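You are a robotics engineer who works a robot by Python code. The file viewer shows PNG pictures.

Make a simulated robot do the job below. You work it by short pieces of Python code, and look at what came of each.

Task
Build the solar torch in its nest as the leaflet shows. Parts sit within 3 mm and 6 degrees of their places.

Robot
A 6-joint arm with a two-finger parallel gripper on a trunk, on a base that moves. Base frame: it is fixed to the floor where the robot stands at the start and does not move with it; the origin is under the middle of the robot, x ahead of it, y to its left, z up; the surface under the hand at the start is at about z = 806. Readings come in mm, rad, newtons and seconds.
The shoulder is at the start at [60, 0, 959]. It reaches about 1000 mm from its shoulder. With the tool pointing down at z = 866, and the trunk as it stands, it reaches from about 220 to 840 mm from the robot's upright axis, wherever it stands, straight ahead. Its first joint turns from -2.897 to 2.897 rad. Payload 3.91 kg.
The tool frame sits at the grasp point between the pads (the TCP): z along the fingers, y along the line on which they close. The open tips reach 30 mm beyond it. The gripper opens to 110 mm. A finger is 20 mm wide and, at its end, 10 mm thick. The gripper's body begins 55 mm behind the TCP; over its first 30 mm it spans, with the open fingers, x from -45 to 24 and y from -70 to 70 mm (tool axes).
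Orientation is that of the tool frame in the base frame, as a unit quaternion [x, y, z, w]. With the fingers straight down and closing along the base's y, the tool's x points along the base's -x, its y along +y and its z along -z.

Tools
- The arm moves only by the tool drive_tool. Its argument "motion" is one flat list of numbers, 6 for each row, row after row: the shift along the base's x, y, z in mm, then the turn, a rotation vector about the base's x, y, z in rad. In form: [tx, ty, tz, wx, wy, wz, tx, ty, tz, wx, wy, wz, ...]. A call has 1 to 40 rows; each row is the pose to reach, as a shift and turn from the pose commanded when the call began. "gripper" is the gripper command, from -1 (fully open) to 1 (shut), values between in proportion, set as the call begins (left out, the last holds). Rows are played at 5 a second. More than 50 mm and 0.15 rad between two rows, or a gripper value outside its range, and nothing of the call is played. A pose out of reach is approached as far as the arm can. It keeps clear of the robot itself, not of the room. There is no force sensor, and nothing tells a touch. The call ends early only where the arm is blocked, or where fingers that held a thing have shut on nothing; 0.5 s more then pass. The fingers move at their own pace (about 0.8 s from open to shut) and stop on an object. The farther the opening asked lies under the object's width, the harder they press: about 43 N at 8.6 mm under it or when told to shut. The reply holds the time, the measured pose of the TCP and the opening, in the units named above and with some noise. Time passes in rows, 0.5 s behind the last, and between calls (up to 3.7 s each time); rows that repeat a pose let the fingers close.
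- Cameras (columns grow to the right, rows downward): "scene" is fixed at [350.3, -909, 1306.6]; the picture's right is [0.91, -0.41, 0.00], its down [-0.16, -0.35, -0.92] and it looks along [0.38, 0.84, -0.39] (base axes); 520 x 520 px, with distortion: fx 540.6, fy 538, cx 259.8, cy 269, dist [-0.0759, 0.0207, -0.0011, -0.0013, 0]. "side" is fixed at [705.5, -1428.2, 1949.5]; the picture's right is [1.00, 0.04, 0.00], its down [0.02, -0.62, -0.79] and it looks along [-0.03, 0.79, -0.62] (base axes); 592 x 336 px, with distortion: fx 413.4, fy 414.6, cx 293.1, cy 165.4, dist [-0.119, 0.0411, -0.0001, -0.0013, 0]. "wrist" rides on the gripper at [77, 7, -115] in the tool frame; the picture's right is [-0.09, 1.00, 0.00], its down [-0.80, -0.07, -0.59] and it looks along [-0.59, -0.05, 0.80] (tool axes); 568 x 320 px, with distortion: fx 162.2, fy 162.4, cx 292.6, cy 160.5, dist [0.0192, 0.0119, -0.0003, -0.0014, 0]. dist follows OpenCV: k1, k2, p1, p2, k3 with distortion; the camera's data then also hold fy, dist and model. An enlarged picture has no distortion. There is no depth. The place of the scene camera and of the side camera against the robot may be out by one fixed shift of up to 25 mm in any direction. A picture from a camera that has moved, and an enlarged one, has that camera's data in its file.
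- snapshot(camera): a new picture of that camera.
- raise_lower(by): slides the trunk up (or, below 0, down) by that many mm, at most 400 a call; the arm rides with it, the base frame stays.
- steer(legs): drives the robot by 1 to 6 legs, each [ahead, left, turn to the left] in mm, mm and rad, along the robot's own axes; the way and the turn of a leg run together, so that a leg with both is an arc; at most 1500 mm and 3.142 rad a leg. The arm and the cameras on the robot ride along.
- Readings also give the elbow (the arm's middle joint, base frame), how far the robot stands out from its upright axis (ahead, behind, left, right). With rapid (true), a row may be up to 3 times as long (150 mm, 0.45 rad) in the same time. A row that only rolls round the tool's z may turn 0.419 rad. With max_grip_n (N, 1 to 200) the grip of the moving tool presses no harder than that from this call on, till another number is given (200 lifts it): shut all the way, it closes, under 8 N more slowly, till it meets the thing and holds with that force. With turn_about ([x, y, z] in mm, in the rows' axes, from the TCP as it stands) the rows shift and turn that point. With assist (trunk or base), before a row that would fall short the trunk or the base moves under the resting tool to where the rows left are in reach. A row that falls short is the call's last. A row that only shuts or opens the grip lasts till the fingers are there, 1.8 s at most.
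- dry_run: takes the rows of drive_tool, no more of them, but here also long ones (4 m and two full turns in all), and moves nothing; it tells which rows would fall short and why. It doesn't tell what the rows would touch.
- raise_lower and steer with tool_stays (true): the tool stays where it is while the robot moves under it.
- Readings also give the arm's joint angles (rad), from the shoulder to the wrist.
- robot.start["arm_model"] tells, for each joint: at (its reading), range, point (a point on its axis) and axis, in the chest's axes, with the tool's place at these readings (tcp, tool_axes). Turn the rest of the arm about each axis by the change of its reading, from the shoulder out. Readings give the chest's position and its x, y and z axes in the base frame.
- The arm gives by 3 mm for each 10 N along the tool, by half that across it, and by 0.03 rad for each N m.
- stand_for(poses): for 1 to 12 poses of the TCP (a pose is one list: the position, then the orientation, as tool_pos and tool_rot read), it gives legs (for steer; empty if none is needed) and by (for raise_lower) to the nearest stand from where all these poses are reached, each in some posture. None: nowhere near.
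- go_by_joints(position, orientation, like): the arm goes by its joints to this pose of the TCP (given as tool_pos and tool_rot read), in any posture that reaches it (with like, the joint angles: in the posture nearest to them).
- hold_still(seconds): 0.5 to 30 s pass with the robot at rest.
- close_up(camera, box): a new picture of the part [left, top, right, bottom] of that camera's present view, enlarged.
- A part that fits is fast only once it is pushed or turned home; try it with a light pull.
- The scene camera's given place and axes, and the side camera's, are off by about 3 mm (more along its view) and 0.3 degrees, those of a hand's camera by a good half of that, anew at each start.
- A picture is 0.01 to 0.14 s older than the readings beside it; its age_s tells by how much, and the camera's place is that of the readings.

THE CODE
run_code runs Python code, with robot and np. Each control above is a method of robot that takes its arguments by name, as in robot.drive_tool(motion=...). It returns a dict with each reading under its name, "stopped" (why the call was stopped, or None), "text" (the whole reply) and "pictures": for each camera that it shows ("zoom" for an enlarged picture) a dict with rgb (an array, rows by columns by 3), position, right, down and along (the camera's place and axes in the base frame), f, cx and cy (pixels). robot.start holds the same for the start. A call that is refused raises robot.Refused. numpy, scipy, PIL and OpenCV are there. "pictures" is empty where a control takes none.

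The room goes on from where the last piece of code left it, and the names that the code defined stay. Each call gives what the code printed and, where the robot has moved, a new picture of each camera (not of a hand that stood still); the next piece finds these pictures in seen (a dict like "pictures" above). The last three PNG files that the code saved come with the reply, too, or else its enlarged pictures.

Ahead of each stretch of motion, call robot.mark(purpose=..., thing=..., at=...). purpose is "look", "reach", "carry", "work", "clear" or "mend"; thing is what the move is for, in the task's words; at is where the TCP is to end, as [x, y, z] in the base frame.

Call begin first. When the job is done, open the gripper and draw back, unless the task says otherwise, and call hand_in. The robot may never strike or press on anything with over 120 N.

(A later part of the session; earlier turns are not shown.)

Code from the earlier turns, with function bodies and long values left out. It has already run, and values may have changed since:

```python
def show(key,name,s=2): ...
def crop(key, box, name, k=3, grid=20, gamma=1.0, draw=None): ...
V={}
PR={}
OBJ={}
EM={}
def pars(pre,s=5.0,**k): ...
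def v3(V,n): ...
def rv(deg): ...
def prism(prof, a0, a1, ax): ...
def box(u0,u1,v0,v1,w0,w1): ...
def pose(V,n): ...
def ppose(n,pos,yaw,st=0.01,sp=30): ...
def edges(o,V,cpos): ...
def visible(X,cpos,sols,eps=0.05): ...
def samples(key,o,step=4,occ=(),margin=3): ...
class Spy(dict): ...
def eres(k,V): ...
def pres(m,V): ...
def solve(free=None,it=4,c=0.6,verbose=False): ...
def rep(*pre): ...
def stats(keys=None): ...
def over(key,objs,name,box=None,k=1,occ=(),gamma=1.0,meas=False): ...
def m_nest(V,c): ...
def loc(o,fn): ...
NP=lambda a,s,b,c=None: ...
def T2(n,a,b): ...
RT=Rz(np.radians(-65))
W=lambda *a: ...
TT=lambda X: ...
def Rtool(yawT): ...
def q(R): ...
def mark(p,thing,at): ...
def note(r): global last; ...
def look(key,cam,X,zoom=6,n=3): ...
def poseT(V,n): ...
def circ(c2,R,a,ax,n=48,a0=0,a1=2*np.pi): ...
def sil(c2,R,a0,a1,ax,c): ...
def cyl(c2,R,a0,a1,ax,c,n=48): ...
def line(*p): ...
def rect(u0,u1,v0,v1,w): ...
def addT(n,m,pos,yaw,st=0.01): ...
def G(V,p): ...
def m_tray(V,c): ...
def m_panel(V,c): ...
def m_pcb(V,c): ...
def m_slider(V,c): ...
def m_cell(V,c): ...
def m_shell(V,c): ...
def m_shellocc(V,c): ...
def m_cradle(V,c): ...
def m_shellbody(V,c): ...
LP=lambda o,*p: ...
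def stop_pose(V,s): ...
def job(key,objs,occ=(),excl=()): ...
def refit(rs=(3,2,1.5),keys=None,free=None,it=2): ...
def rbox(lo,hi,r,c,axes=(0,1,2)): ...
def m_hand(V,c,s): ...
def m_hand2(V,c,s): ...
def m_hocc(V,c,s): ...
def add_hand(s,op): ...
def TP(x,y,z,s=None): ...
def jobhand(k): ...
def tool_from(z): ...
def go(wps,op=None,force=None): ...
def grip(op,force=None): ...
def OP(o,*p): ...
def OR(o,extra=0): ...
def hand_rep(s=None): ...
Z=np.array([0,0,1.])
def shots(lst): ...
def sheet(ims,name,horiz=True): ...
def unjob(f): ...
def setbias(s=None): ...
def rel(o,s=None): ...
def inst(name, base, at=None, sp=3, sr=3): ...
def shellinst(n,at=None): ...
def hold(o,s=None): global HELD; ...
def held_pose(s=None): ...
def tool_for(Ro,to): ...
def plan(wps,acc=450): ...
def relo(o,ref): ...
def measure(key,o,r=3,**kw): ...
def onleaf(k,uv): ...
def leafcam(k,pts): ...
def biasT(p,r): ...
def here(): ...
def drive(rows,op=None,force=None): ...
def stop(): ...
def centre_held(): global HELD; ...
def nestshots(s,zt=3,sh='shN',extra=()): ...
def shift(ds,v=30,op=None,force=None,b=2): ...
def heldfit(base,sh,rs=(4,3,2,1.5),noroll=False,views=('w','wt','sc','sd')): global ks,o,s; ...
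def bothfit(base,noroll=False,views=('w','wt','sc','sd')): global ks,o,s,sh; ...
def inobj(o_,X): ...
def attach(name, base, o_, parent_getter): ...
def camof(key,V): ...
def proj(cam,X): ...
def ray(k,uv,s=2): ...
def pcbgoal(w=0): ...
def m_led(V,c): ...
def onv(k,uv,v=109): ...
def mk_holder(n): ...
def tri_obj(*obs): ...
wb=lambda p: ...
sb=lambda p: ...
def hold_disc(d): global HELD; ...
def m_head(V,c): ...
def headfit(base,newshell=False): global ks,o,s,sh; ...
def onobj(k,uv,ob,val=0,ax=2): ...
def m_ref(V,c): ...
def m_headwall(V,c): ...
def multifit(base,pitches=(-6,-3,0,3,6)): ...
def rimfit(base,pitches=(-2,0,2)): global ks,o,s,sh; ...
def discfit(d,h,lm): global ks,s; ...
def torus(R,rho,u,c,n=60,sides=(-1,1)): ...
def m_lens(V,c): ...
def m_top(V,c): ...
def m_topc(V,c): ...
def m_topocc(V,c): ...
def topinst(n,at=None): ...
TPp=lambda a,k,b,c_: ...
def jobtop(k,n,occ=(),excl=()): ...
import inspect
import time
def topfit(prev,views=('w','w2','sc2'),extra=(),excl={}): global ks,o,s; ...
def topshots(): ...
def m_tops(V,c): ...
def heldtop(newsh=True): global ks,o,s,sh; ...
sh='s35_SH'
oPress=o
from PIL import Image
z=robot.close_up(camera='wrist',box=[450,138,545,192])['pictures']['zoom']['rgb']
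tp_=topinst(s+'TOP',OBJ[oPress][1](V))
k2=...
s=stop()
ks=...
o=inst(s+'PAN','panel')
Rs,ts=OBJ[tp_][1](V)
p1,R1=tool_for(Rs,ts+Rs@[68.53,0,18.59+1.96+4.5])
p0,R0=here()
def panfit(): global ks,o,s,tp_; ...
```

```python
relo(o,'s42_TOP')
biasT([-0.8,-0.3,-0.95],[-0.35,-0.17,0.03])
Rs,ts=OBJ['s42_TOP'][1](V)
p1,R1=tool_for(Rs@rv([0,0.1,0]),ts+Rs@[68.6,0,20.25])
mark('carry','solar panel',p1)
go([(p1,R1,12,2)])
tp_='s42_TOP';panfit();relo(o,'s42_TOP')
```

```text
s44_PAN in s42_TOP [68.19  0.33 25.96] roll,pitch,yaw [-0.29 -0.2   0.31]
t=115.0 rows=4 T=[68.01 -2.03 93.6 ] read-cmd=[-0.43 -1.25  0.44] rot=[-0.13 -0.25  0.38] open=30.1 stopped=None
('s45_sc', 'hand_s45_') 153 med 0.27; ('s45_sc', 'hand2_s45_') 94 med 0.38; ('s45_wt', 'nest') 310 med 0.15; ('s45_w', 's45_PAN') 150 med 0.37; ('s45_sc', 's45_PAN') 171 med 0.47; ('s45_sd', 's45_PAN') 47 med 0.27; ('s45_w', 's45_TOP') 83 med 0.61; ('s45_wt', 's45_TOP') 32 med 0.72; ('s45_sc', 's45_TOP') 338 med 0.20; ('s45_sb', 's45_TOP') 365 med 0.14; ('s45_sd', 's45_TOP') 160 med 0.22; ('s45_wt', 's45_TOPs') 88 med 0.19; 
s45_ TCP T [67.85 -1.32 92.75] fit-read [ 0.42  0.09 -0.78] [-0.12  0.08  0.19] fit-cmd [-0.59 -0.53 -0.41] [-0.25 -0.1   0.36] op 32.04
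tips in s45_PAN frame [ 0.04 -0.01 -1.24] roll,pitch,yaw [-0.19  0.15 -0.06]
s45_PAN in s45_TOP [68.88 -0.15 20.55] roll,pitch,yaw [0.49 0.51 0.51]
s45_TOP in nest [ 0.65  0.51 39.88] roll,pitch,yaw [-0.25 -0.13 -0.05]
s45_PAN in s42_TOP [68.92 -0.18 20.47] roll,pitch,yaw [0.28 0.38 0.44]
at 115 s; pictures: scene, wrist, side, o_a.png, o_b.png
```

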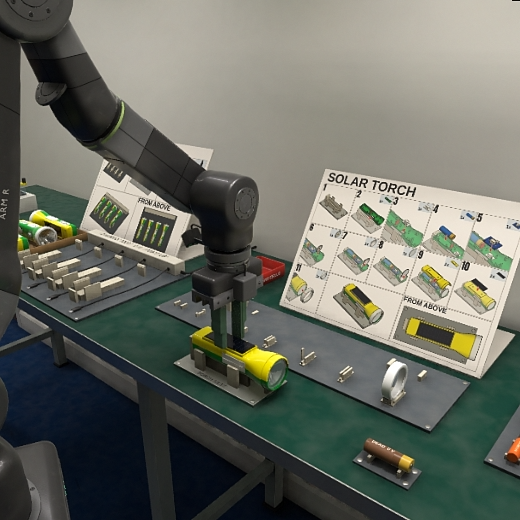

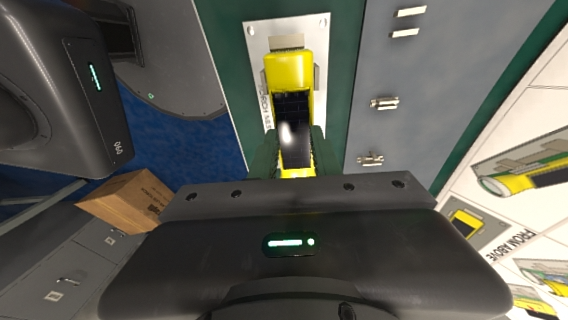

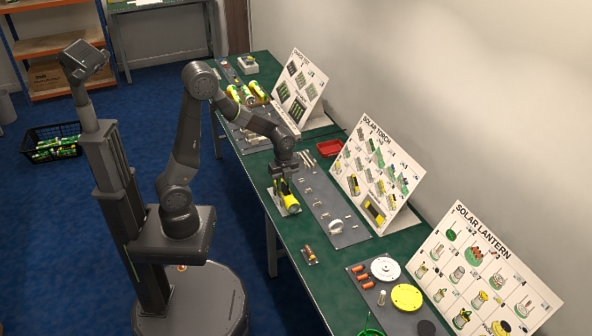

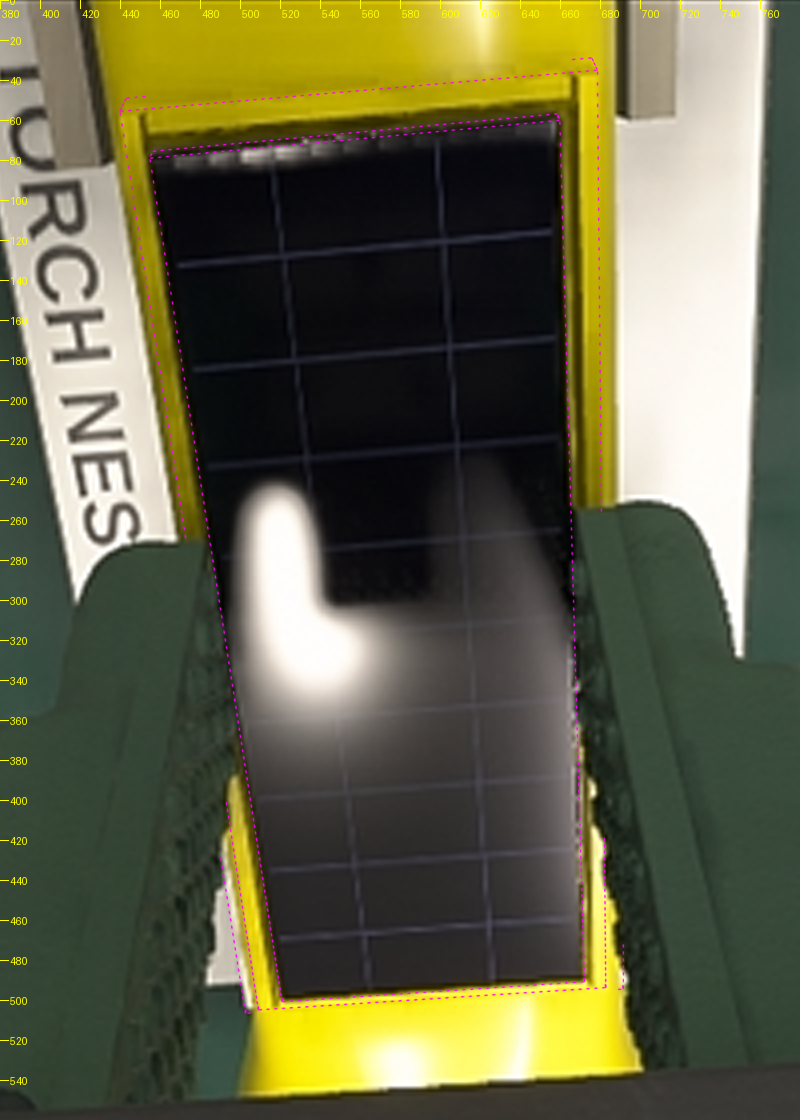

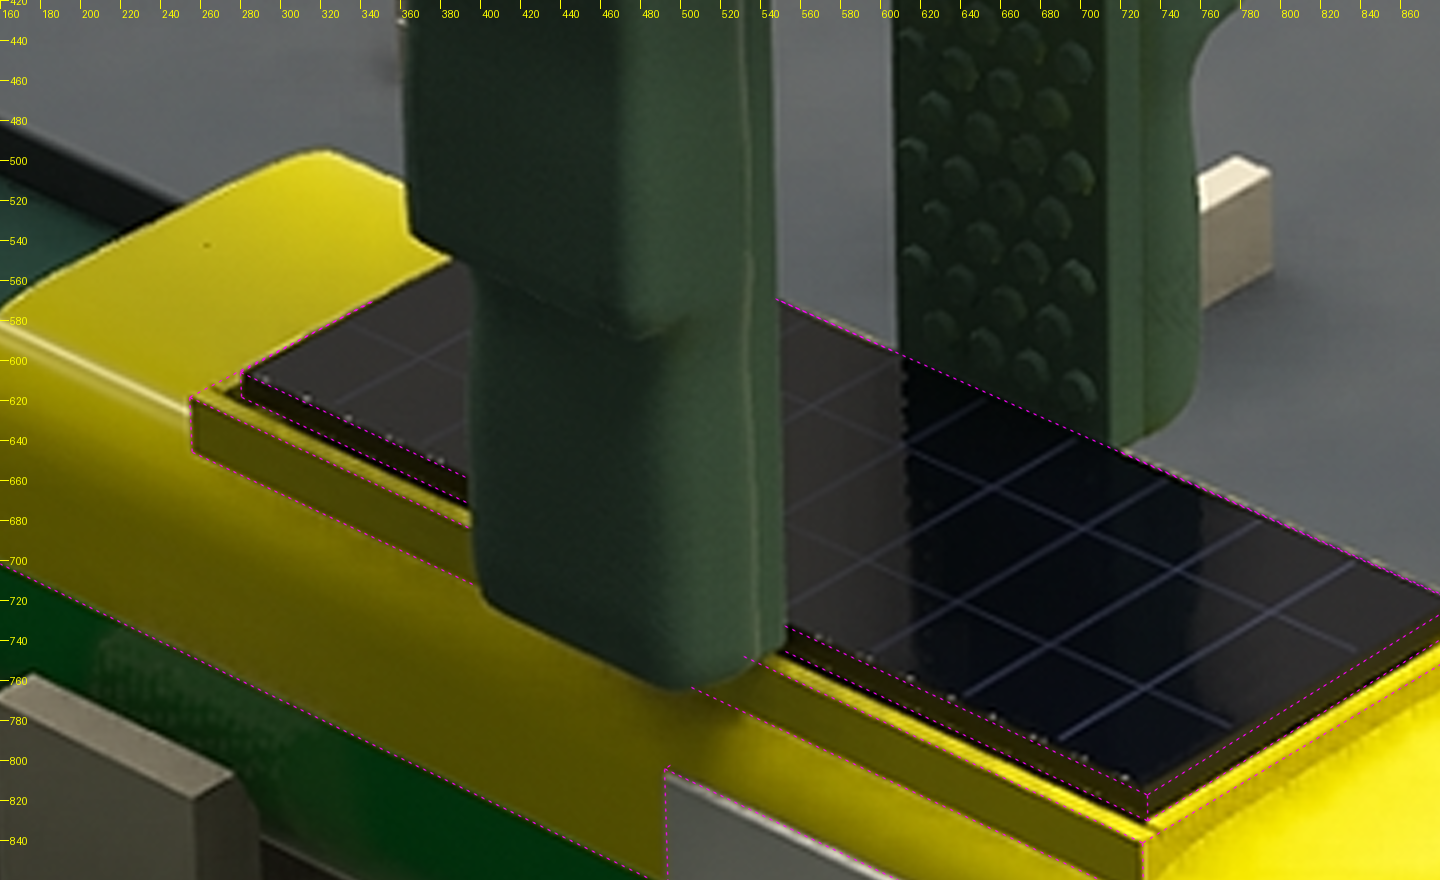

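```python
p0,R0=here()
mark('carry','solar panel',p0+RT@[-0.3,0.1,-0.7])
go([(p0+RT@[-0.3,0.1,-0.6],rv([0,0,-0.3])@R0,6,1)])
mark('clear','solar panel',here()[0])
grip(36)
panfit();relo(o,'s42_TOP')
```

```text
t=115.7 rows=2 T=[67.79 -2.04 93.6 ] read-cmd=[-0.35 -1.35  1.04] rot=[-0.17 -0.4   0.01] open=30.1 stopped=None
t=116.4 rows=1 T=[67.53 -2.36 93.3 ] read-cmd=[-0.61 -1.67  0.74] rot=[-0.11 -0.5   0.17] open=36.4 stopped=None
('s46_sc', 'hand_s46_') 160 med 0.21; ('s46_sc', 'hand2_s46_') 92 med 0.38; ('s46_wt', 'nest') 310 med 0.10; ('s46_w', 's46_PAN') 160 med 0.39; ('s46_sc', 's46_PAN') 184 med 0.26; ('s46_sd', 's46_PAN') 53 med 0.48; ('s46_w', 's46_TOP') 154 med 0.25; ('s46_wt', 's46_TOP') 57 med 0.29; ('s46_sc', 's46_TOP') 352 med 0.14; ('s46_sb', 's46_TOP') 378 med 0.18; ('s46_sd', 's46_TOP') 162 med 0.25; ('s46_wt', 's46_TOPs') 88 med 0.13; 
s46_ TCP T [67.31 -1.78 92.25] fit-read [-0.52 -0.4   0.18] [-0.04 -0.03 -0.08] fit-cmd [-0.84 -1.1  -0.32] [-0.19 -0.38  0.13] op 37.98
tips in s46_PAN frame [-0.06 -0.36 -1.33] roll,pitch,yaw [ 0.05  0.15 -0.09]
s46_PAN in s46_TOP [68.51 -0.24 20.08] roll,pitch,yaw [0.33 0.24 0.02]
s46_TOP in nest [ 0.72  0.53 39.92] roll,pitch,yaw [-0.26 -0.14 -0.06]
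s46_PAN in s42_TOP [68.62 -0.25 20.05] roll,pitch,yaw [ 0.1   0.09 -0.05]
at 116 s; pictures: scene, wrist, side, o_a.png, o_b.png
```

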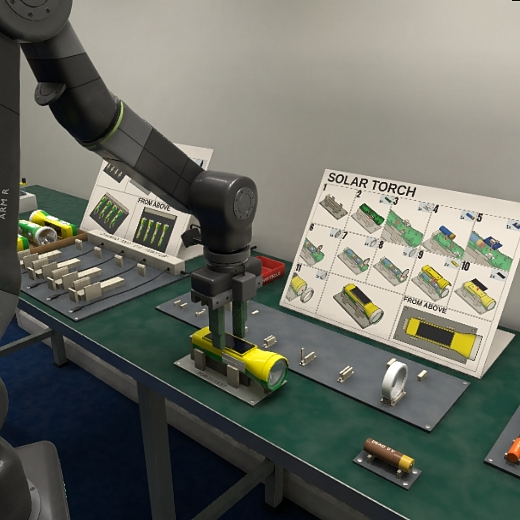

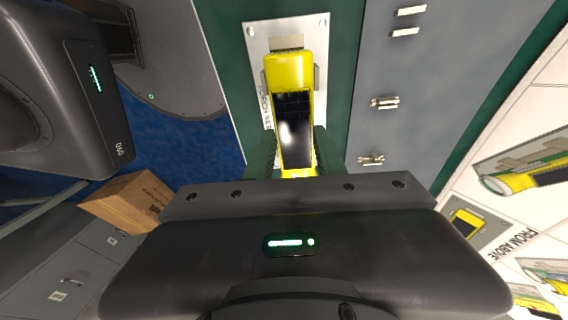

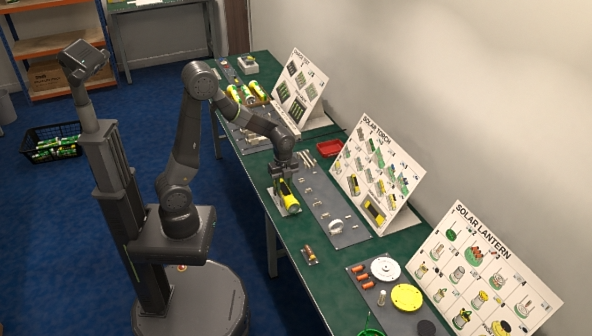

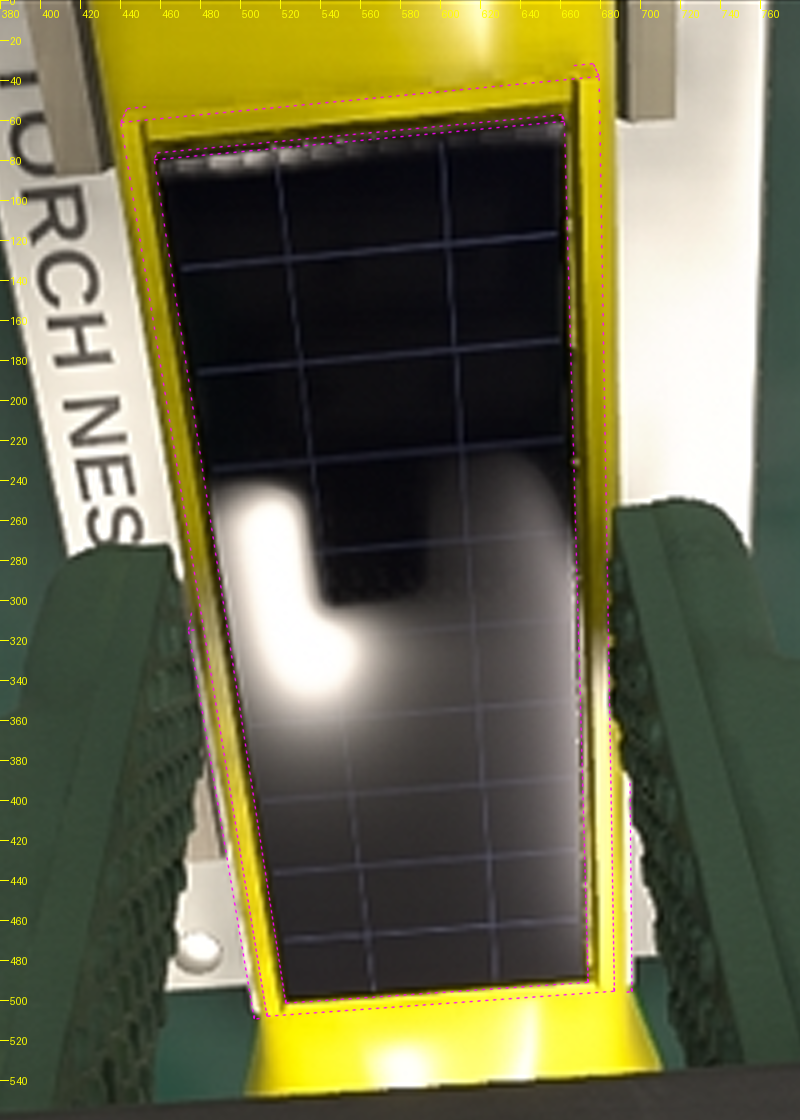

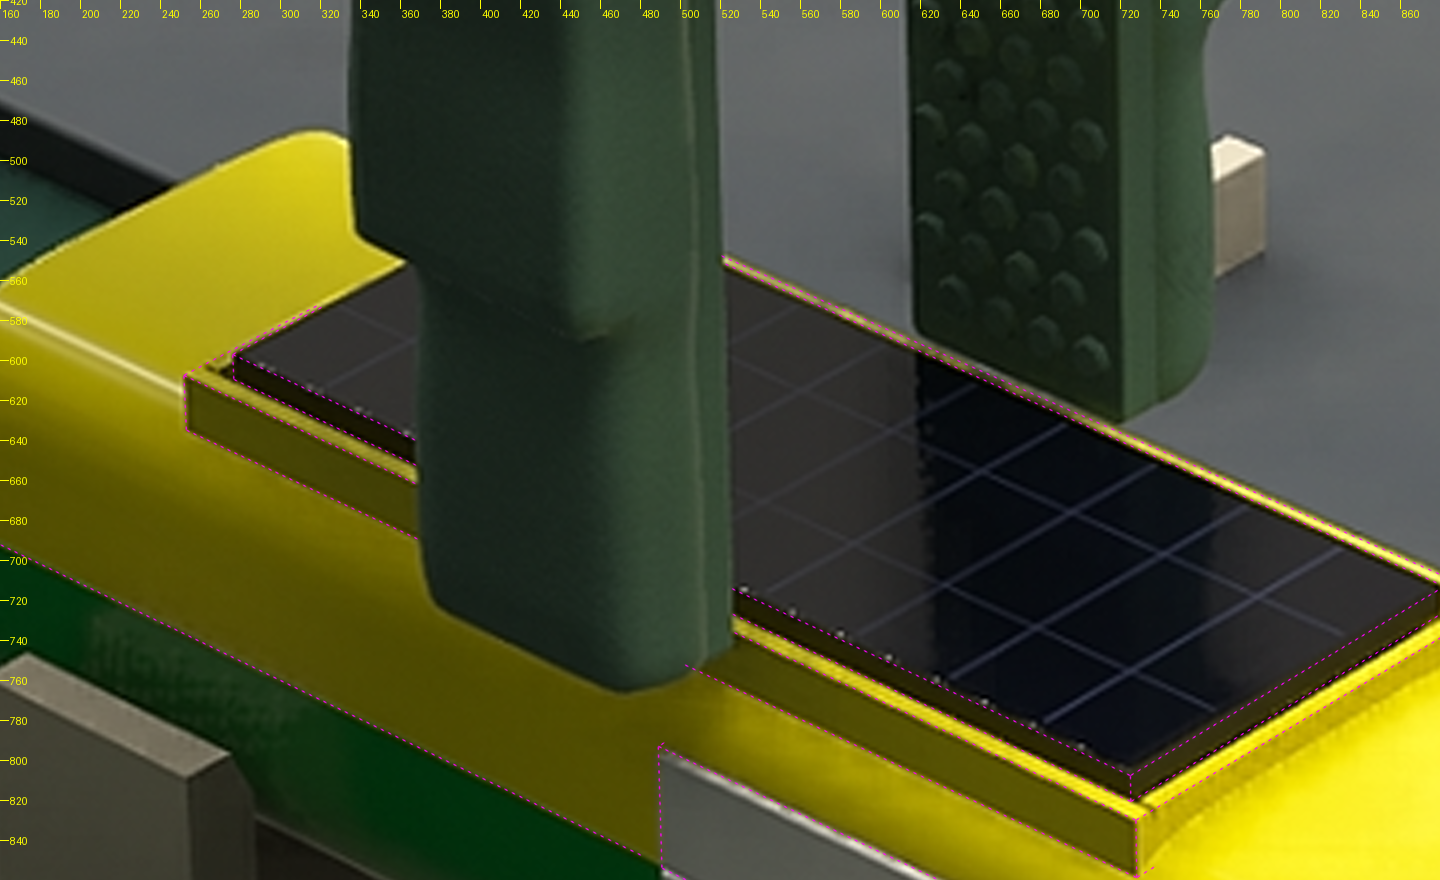

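```python
biasT([-0.8,-0.7,-0.9],[-0.2,-0.25,0.1])
Rs,ts=OBJ['s42_TOP'][1](V);Rt=OR('s42_TOP')
pp=ts+Rs@[68.6,0,18.55+30]
mark('work','solar panel',pp)
go([(pp+Z*5.5,Rt,25,1)])
grip(0,15)
go([(pp-Z*5.4,Rt,12,1)])
def panfit2(w=18.6):
    global s,o,ks,tp_
    s=stop();tp0=tp_;tp_=topinst(s+'TOP',OBJ[tp0][1](V));OBJ[tp_+'s']=(m_tops,OBJ[tp_][1]);Rs,ts=OBJ[tp_][1](V);o=inst(s+'PAN','panel',(Rs,ts+Rs@[68.55,0,w]))
    OBJ[o+'t']=(lambda V,c:([],[rect(-V['PN.l'],V['PN.l'],-V['PN.w'],V['PN.w'],0)]),OBJ[o][1])
    ks=shots([('w','wrist',TP(0,0,30),2.8),('wt','wrist',OP(tp_,20,0,0),2.4),('sc','scene',TP(0,0,8),6),('sb','scene',OP(tp_,125,0,5),6),('sd','side',TP(0,0,25),6)])
    jobhand(s+'sc');job(s+'wt',['nest'],['hbig_'+s,sh+'body',tp_+'occ',tp_,o])
    refit((12,8,5,3),keys=ks,free=[s+'.'])
    for k in('w','sc','sd'): job(s+k,[o+'t'],['hocc_'+s])
    for k in('w','wt','sc','sb','sd'): job(s+k,[tp_],['hocc_'+s,tp_+'occ'])
    job(s+'wt',[tp_+'s'],['hocc_'+s])
    refit((3,2,1.5),keys=ks,free=[s]);stats([k for k in EM if k[0] in ks]);hand_rep();rel(tp_);relo(o,tp_);relo(tp_,'nest')
    over(s+'w',[o+'t',tp_],'o_a.png',box=(380,0,780,560),k=2,occ=['hocc_'+s,tp_+'occ']);crop(s+'sc',(160,420,880,860),'o_b.png',k=2)
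tp_='s42_TOP';panfit2();rel('s42_TOP')
```

```text
t=117.1 rows=2 T=[68.59 -1.75 97.9 ] read-cmd=[ 0.56 -1.36 -0.58] rot=[-0.07 -0.03 -0.16] open=36.3 stopped=None
t=119.7 rows=1 T=[68.05 -1.72 97.9 ] read-cmd=[ 0.03 -1.33 -0.58] rot=[-0.2  -0.25  0.  ] open=1.1 stopped=None
t=121.1 rows=6 T=[67.65 -0.21 93.2 ] read-cmd=[-0.37  0.18  5.62] rot=[ 0.21 -0.26 -0.  ] open=1.1 stopped=None
('s47_sc', 'hand_s47_') 102 med 0.11; ('s47_sc', 'hand2_s47_') 94 med 0.17; ('s47_wt', 'nest') 352 med 0.10; ('s47_w', 's47_PANt') 80 med 0.37; ('s47_sc', 's47_PANt') 119 med 0.67; ('s47_sd', 's47_PANt') 48 med 0.73; ('s47_w', 's47_TOP') 71 med 0.22; ('s47_wt', 's47_TOP') 61 med 0.19; ('s47_sc', 's47_TOP') 370 med 0.10; ('s47_sb', 's47_TOP') 397 med 0.15; ('s47_sd', 's47_TOP') 187 med 0.17; ('s47_wt', 's47_TOPs') 92 med 0.14; 
s47_ TCP T [67.74 -0.95 92.52] fit-read [-0.22  0.73  0.47] [ 0.02  0.15 -0.04] fit-cmd [-0.28 -0.55  4.95] [ 0.15 -0.2  -0.03] op 2.51
tips in s47_TOP frame [69.02  0.47 19.03] roll,pitch,yaw [ 0.35  0.21 -0.07]
s47_PAN in s47_TOP [68.56  0.23 18.72] roll,pitch,yaw [2.11 1.33 0.33]
s47_TOP in nest [ 0.68  0.49 39.9 ] roll,pitch,yaw [-0.   -0.16 -0.05]
tips in s42_TOP frame [69.09  0.35 19.  ] roll,pitch,yaw [ 0.39  0.05 -0.13]
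at 121 s; pictures: scene, wrist, side, o_a.png, o_b.png
```

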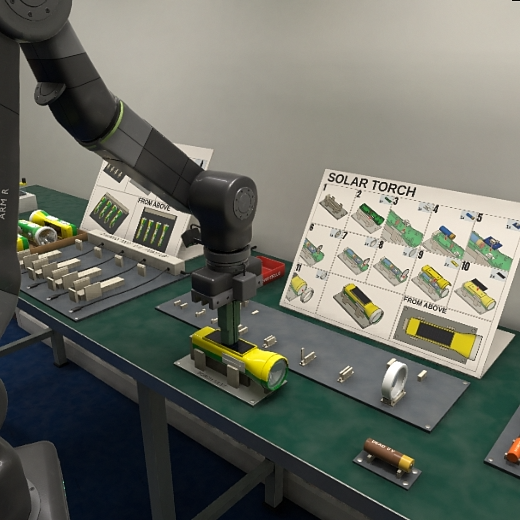

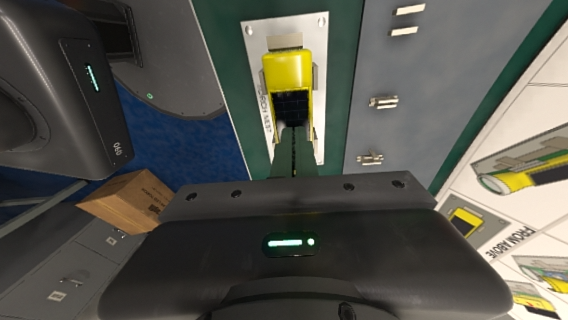

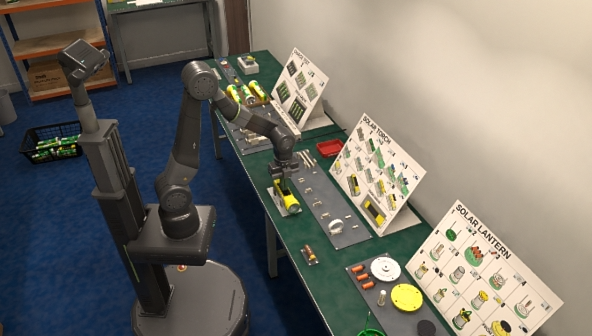

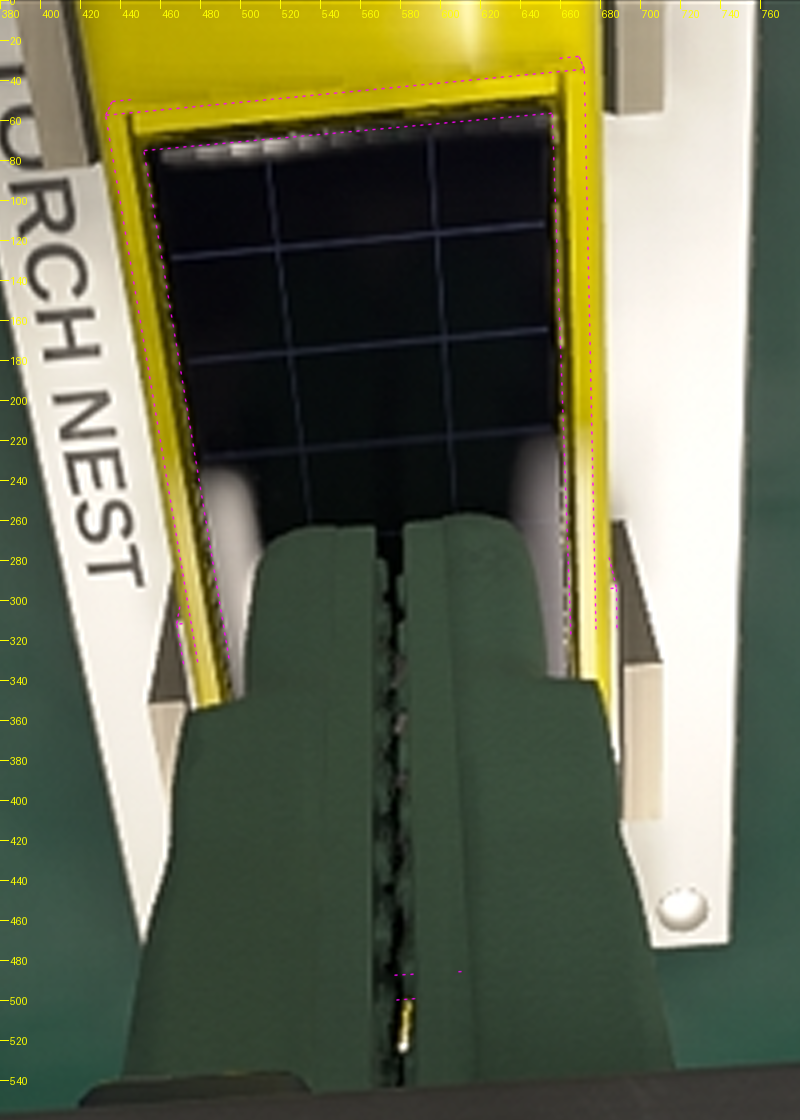

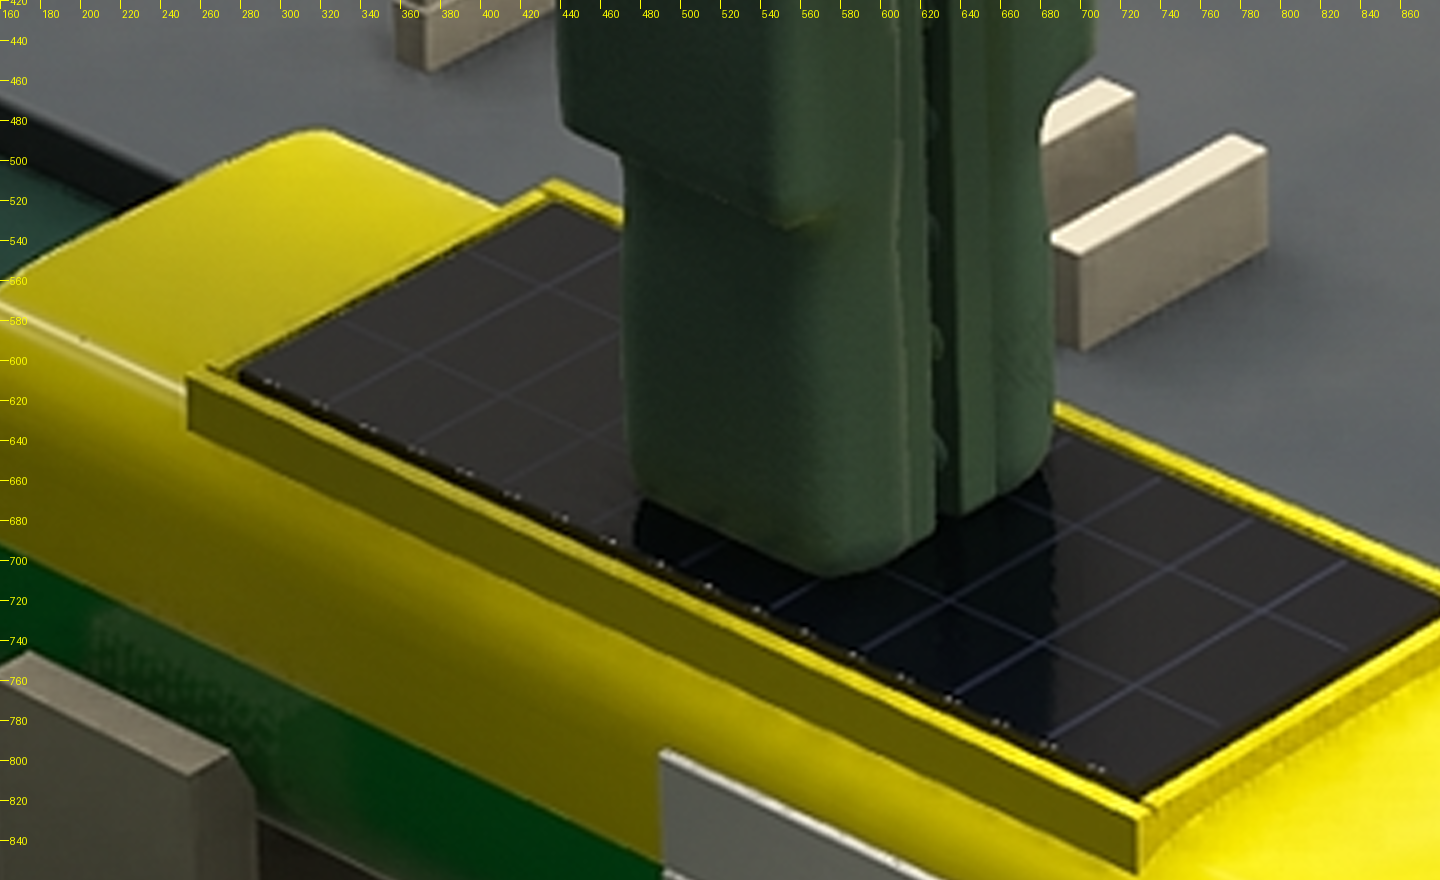

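```python
XR=W(305,108.3,36)
kr=shots([('rsc','scene',XR,6),('rsd','side',XR,6)])
crop(s+'rsc',(340,300,740,780),'o_a.png',k=2)
crop(s+'rsd',(480,250,660,420),'o_b.png',k=5)
show('s23_wring','o_c.png')
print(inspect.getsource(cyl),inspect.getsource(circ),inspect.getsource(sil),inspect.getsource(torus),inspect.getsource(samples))
```

```text
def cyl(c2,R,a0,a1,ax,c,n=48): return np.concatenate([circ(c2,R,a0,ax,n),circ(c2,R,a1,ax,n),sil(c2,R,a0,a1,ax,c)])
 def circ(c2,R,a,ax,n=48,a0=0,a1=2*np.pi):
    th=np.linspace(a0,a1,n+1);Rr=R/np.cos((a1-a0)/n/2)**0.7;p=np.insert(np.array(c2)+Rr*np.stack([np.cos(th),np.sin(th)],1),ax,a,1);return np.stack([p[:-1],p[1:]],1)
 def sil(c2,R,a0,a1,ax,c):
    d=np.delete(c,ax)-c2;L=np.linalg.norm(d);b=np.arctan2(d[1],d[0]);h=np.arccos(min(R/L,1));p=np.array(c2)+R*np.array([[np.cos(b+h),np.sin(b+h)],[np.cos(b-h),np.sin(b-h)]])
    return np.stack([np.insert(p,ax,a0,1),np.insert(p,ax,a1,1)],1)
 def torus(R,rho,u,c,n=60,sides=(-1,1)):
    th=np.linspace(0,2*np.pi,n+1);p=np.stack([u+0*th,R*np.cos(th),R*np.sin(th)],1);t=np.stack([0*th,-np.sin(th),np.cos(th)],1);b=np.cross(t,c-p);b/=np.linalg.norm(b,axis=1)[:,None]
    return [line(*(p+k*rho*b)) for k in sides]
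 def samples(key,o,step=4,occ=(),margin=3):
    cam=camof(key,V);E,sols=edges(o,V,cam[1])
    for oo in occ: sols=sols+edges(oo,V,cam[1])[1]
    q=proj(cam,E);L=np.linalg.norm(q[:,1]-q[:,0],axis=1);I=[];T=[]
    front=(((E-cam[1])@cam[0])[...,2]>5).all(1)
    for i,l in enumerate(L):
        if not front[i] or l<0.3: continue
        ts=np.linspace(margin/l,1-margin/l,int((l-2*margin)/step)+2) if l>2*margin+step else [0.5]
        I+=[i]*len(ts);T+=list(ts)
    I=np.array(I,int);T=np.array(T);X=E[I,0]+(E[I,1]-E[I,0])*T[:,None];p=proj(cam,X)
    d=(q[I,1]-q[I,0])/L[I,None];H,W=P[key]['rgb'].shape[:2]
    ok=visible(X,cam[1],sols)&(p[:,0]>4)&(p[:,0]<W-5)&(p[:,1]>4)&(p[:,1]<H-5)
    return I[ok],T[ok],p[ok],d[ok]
at 121 s; pictures: o_a.png, o_b.png, o_c.png
```

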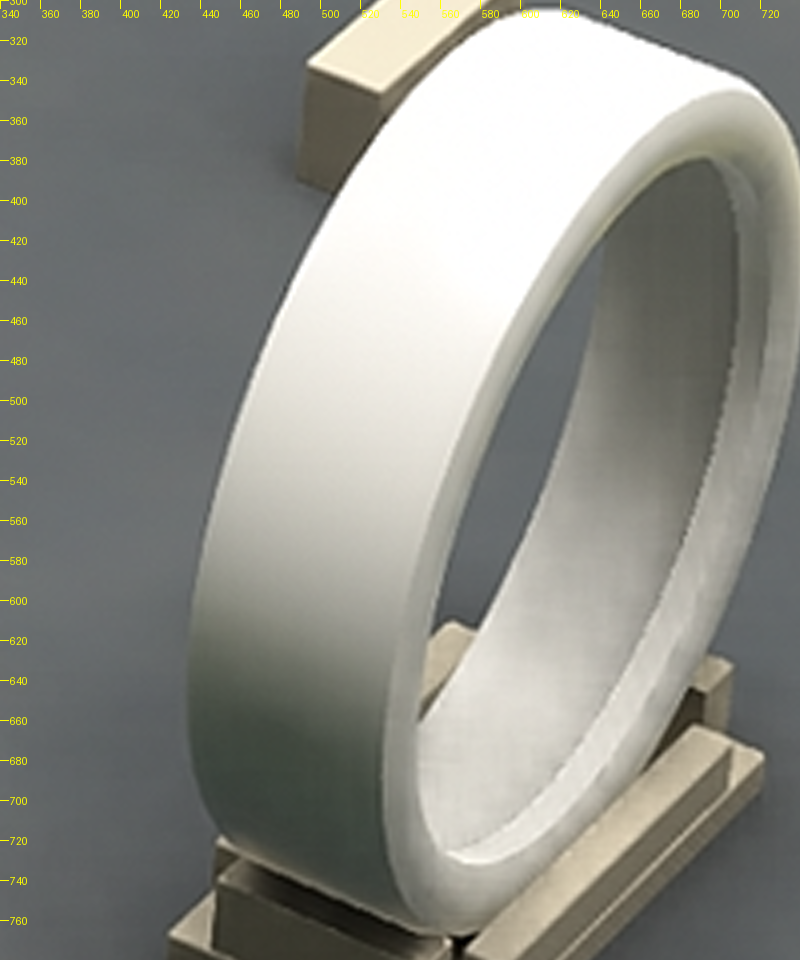

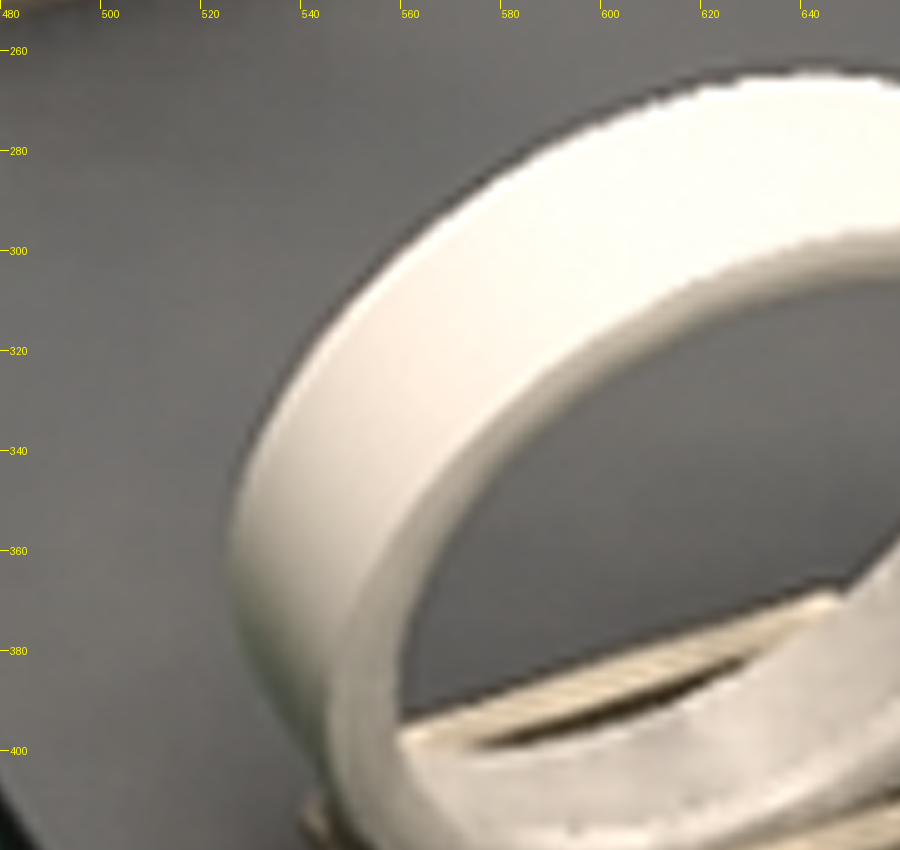

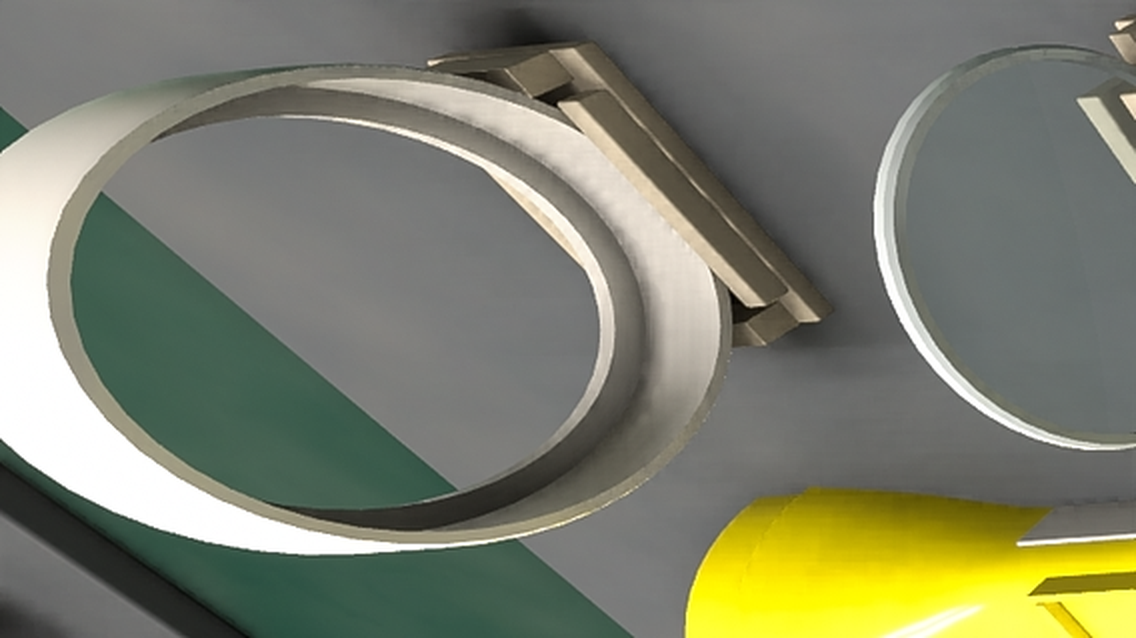

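```python
pars('RG',1.5,Ro=29.6,Ri=27.5,W=14.5,rl=24.0,ul=11.5,rho=1.2)
PR['RG.rho']=(1.2,0.4)
def m_ring(V,c):
    g=G(V,'RG');c=np.asarray(c)
    return [],[circ((0,0),g('Ro'),0,0,60),circ((0,0),g('Ri'),0,0,60),circ((0,0),g('rl'),g('ul'),0,60),sil((0,0),g('Ro'),0.5,g('W')-g('rho')-0.5,0,c)]
def m_ringf(V,c):
    g=G(V,'RG');return [],torus(g('Ro')-g('rho'),g('rho'),g('W')-g('rho'),np.asarray(c))
def wedges(r0,r1,u0,u1,n=36):
    th=np.linspace(0,2*np.pi,n+1);r0=r0/np.cos(np.pi/n)
    return [prism([(r*np.cos(a),r*np.sin(a)) for r,a in((r0,a0-.003),(r1,a0-.003),(r1,a1+.003),(r0,a1+.003))],u0,u1,0) for a0,a1 in zip(th[:-1],th[1:])]
def m_ringocc(V,c):
    g=G(V,'RG');return wedges(g('Ri')+0.1,g('Ro')-0.1,0.1,g('W')-1)+wedges(g('rl')+0.1,g('Ro')-1,g('ul')+0.1,g('W')-0.3),[]
def m_ringsol(V,c):
    g=G(V,'RG');r=g('rho');return [np.concatenate([circ((0,0),g('Ro')-0.1,0.05,0,60)]+[circ((0,0),g('Ro')-r+(r-0.1)*np.cos(a),g('W')-r+(r-0.1)*np.sin(a),0,60) for a in(0,0.5,1.0,1.57)])],[]
def m_ringfo(V,c):
    # only the outer outline of the rounded front edge
    g=G(V,'RG');c=np.asarray(c);R=g('Ro')-g('rho');u=g('W')-g('rho');d=c[1:];b=np.arctan2(d[1],d[0]);h=np.arccos(min(g('Ro')/np.linalg.norm(d),1))
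    th=np.linspace(b-h,b+h,31) if c[0]<u else np.linspace(b+h,b+2*np.pi-h,31)
    p=np.stack([u+0*th,R*np.cos(th),R*np.sin(th)],1);t=np.stack([0*th,-np.sin(th),np.cos(th)],1);n=np.cross(t,c-p);n/=np.linalg.norm(n,axis=1)[:,None];n*=np.sign((n[:,1:]*p[:,1:]).sum(1))[:,None]
    return [],[line(*(p+g('rho')*n))]
def ringinst(n,at=None):
    if n!='ring': inst(n,'ring',at)
    PR[n+'.roll']=(V[n+'.roll'],0.01)
    for a,m in(('f',m_ringfo),('occ',m_ringocc),('sol',m_ringsol)): OBJ[n+a]=(m,OBJ[n][1])
    return n
addT('ring',m_ring,(298,108.3,36),0,2);ringinst('ring');sR=s
over(s+'rsc',['ring','ringf'],'o_a.png',box=(400,280,800,820),k=2,occ=['ringocc'])
over(s+'rsd',['ring','ringf'],'o_b.png',box=(510,250,730,450),k=4,occ=['ringocc'])
over('s23_wring',['ring','ringf'],'o_c.png',occ=['ringocc'])
```

```text
at 121 s; pictures: o_a.png, o_b.png, o_c.png
```

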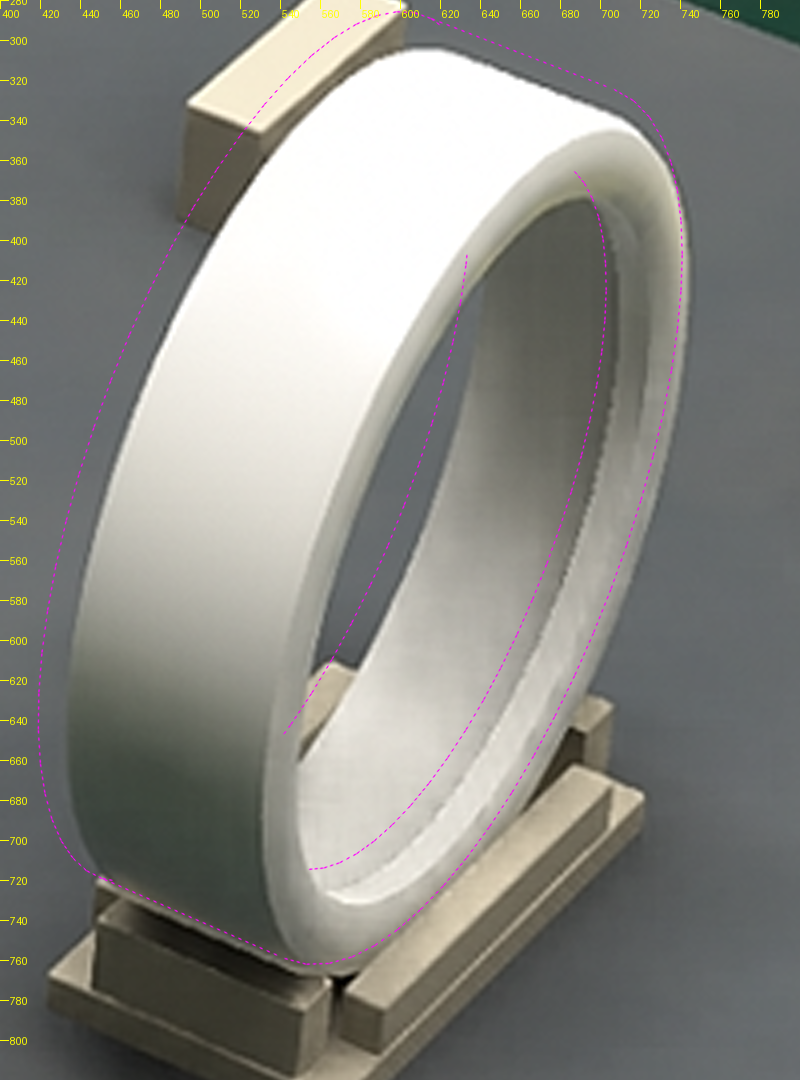

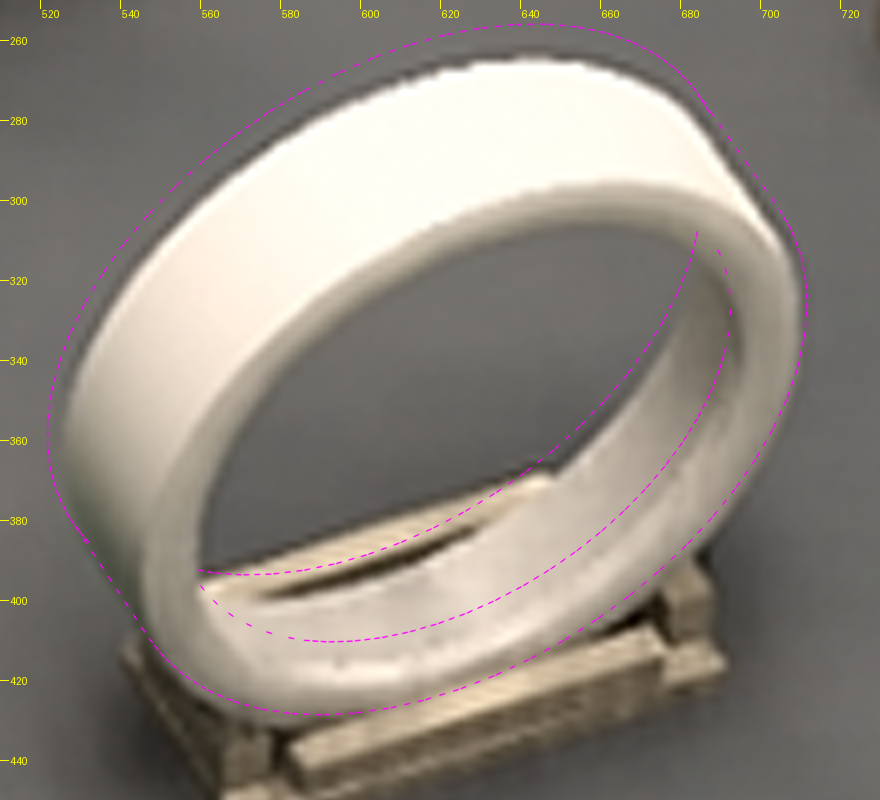

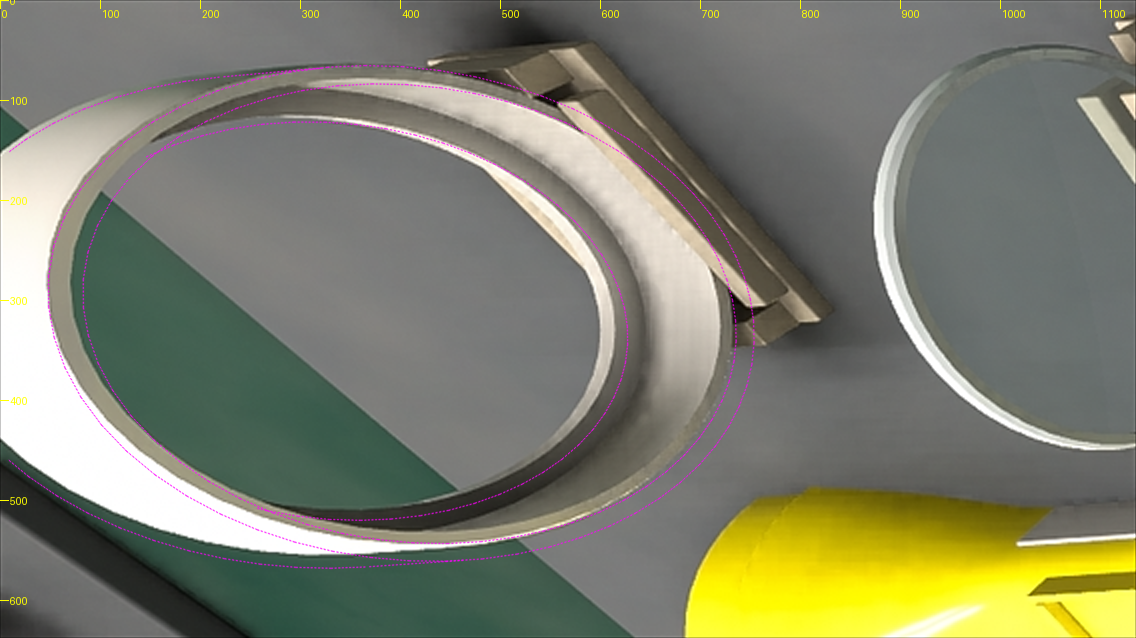

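```python
V['ring.x']=299.7;V['ring.z']=34.8;V['RG.Ro']=28.7;V['RG.Ri']=27.3;V['RG.W']=14;V['RG.ul']=11.2
def jobring(k,n,occ=(),excl=()): job(k,[n,n+'f'],[n+'occ',*occ],excl)
for k in kr+['s23_wring']: jobring(k,'ring')
t0=time.time()
refit((4,3,2,1.5),keys=['ring','ringf'],free=['ring.','RG.']);print(time.time()-t0)
rep('ring.','RG.');stats([k for k in EM if k[1].startswith('ring')])
over(s+'rsc',['ring','ringf'],'o_a.png',box=(400,280,800,860),k=2,occ=['ringocc'])
over(s+'rsd',['ring','ringf'],'o_b.png',box=(510,250,730,470),k=4,occ=['ringocc'])
over('s23_wring',['ring','ringf'],'o_c.png',occ=['ringocc'])
```

```text
1.5955333709716797
ring. x=299.61(0.01) y=108.08(0.01) z=34.93(0.01) yaw=0.21(0.03) roll=-0.00(0.01) pitch=-0.08(0.03)
RG. Ro=28.71(0.01) Ri=27.60(0.01) W=13.60(0.05) rl=23.72(0.02) ul=11.34(0.02) rho=-0.48(0.12)
('s47_rsc', 'ring') 136 med 0.13; ('s47_rsc', 'ringf') 51 med 0.12; ('s47_rsd', 'ring') 82 med 0.25; ('s47_rsd', 'ringf') 29 med 0.65; ('s23_wring', 'ring') 291 med 0.65; ('s23_wring', 'ringf') 61 med 0.28;
at 121 s; pictures: o_a.png, o_b.png, o_c.png
```

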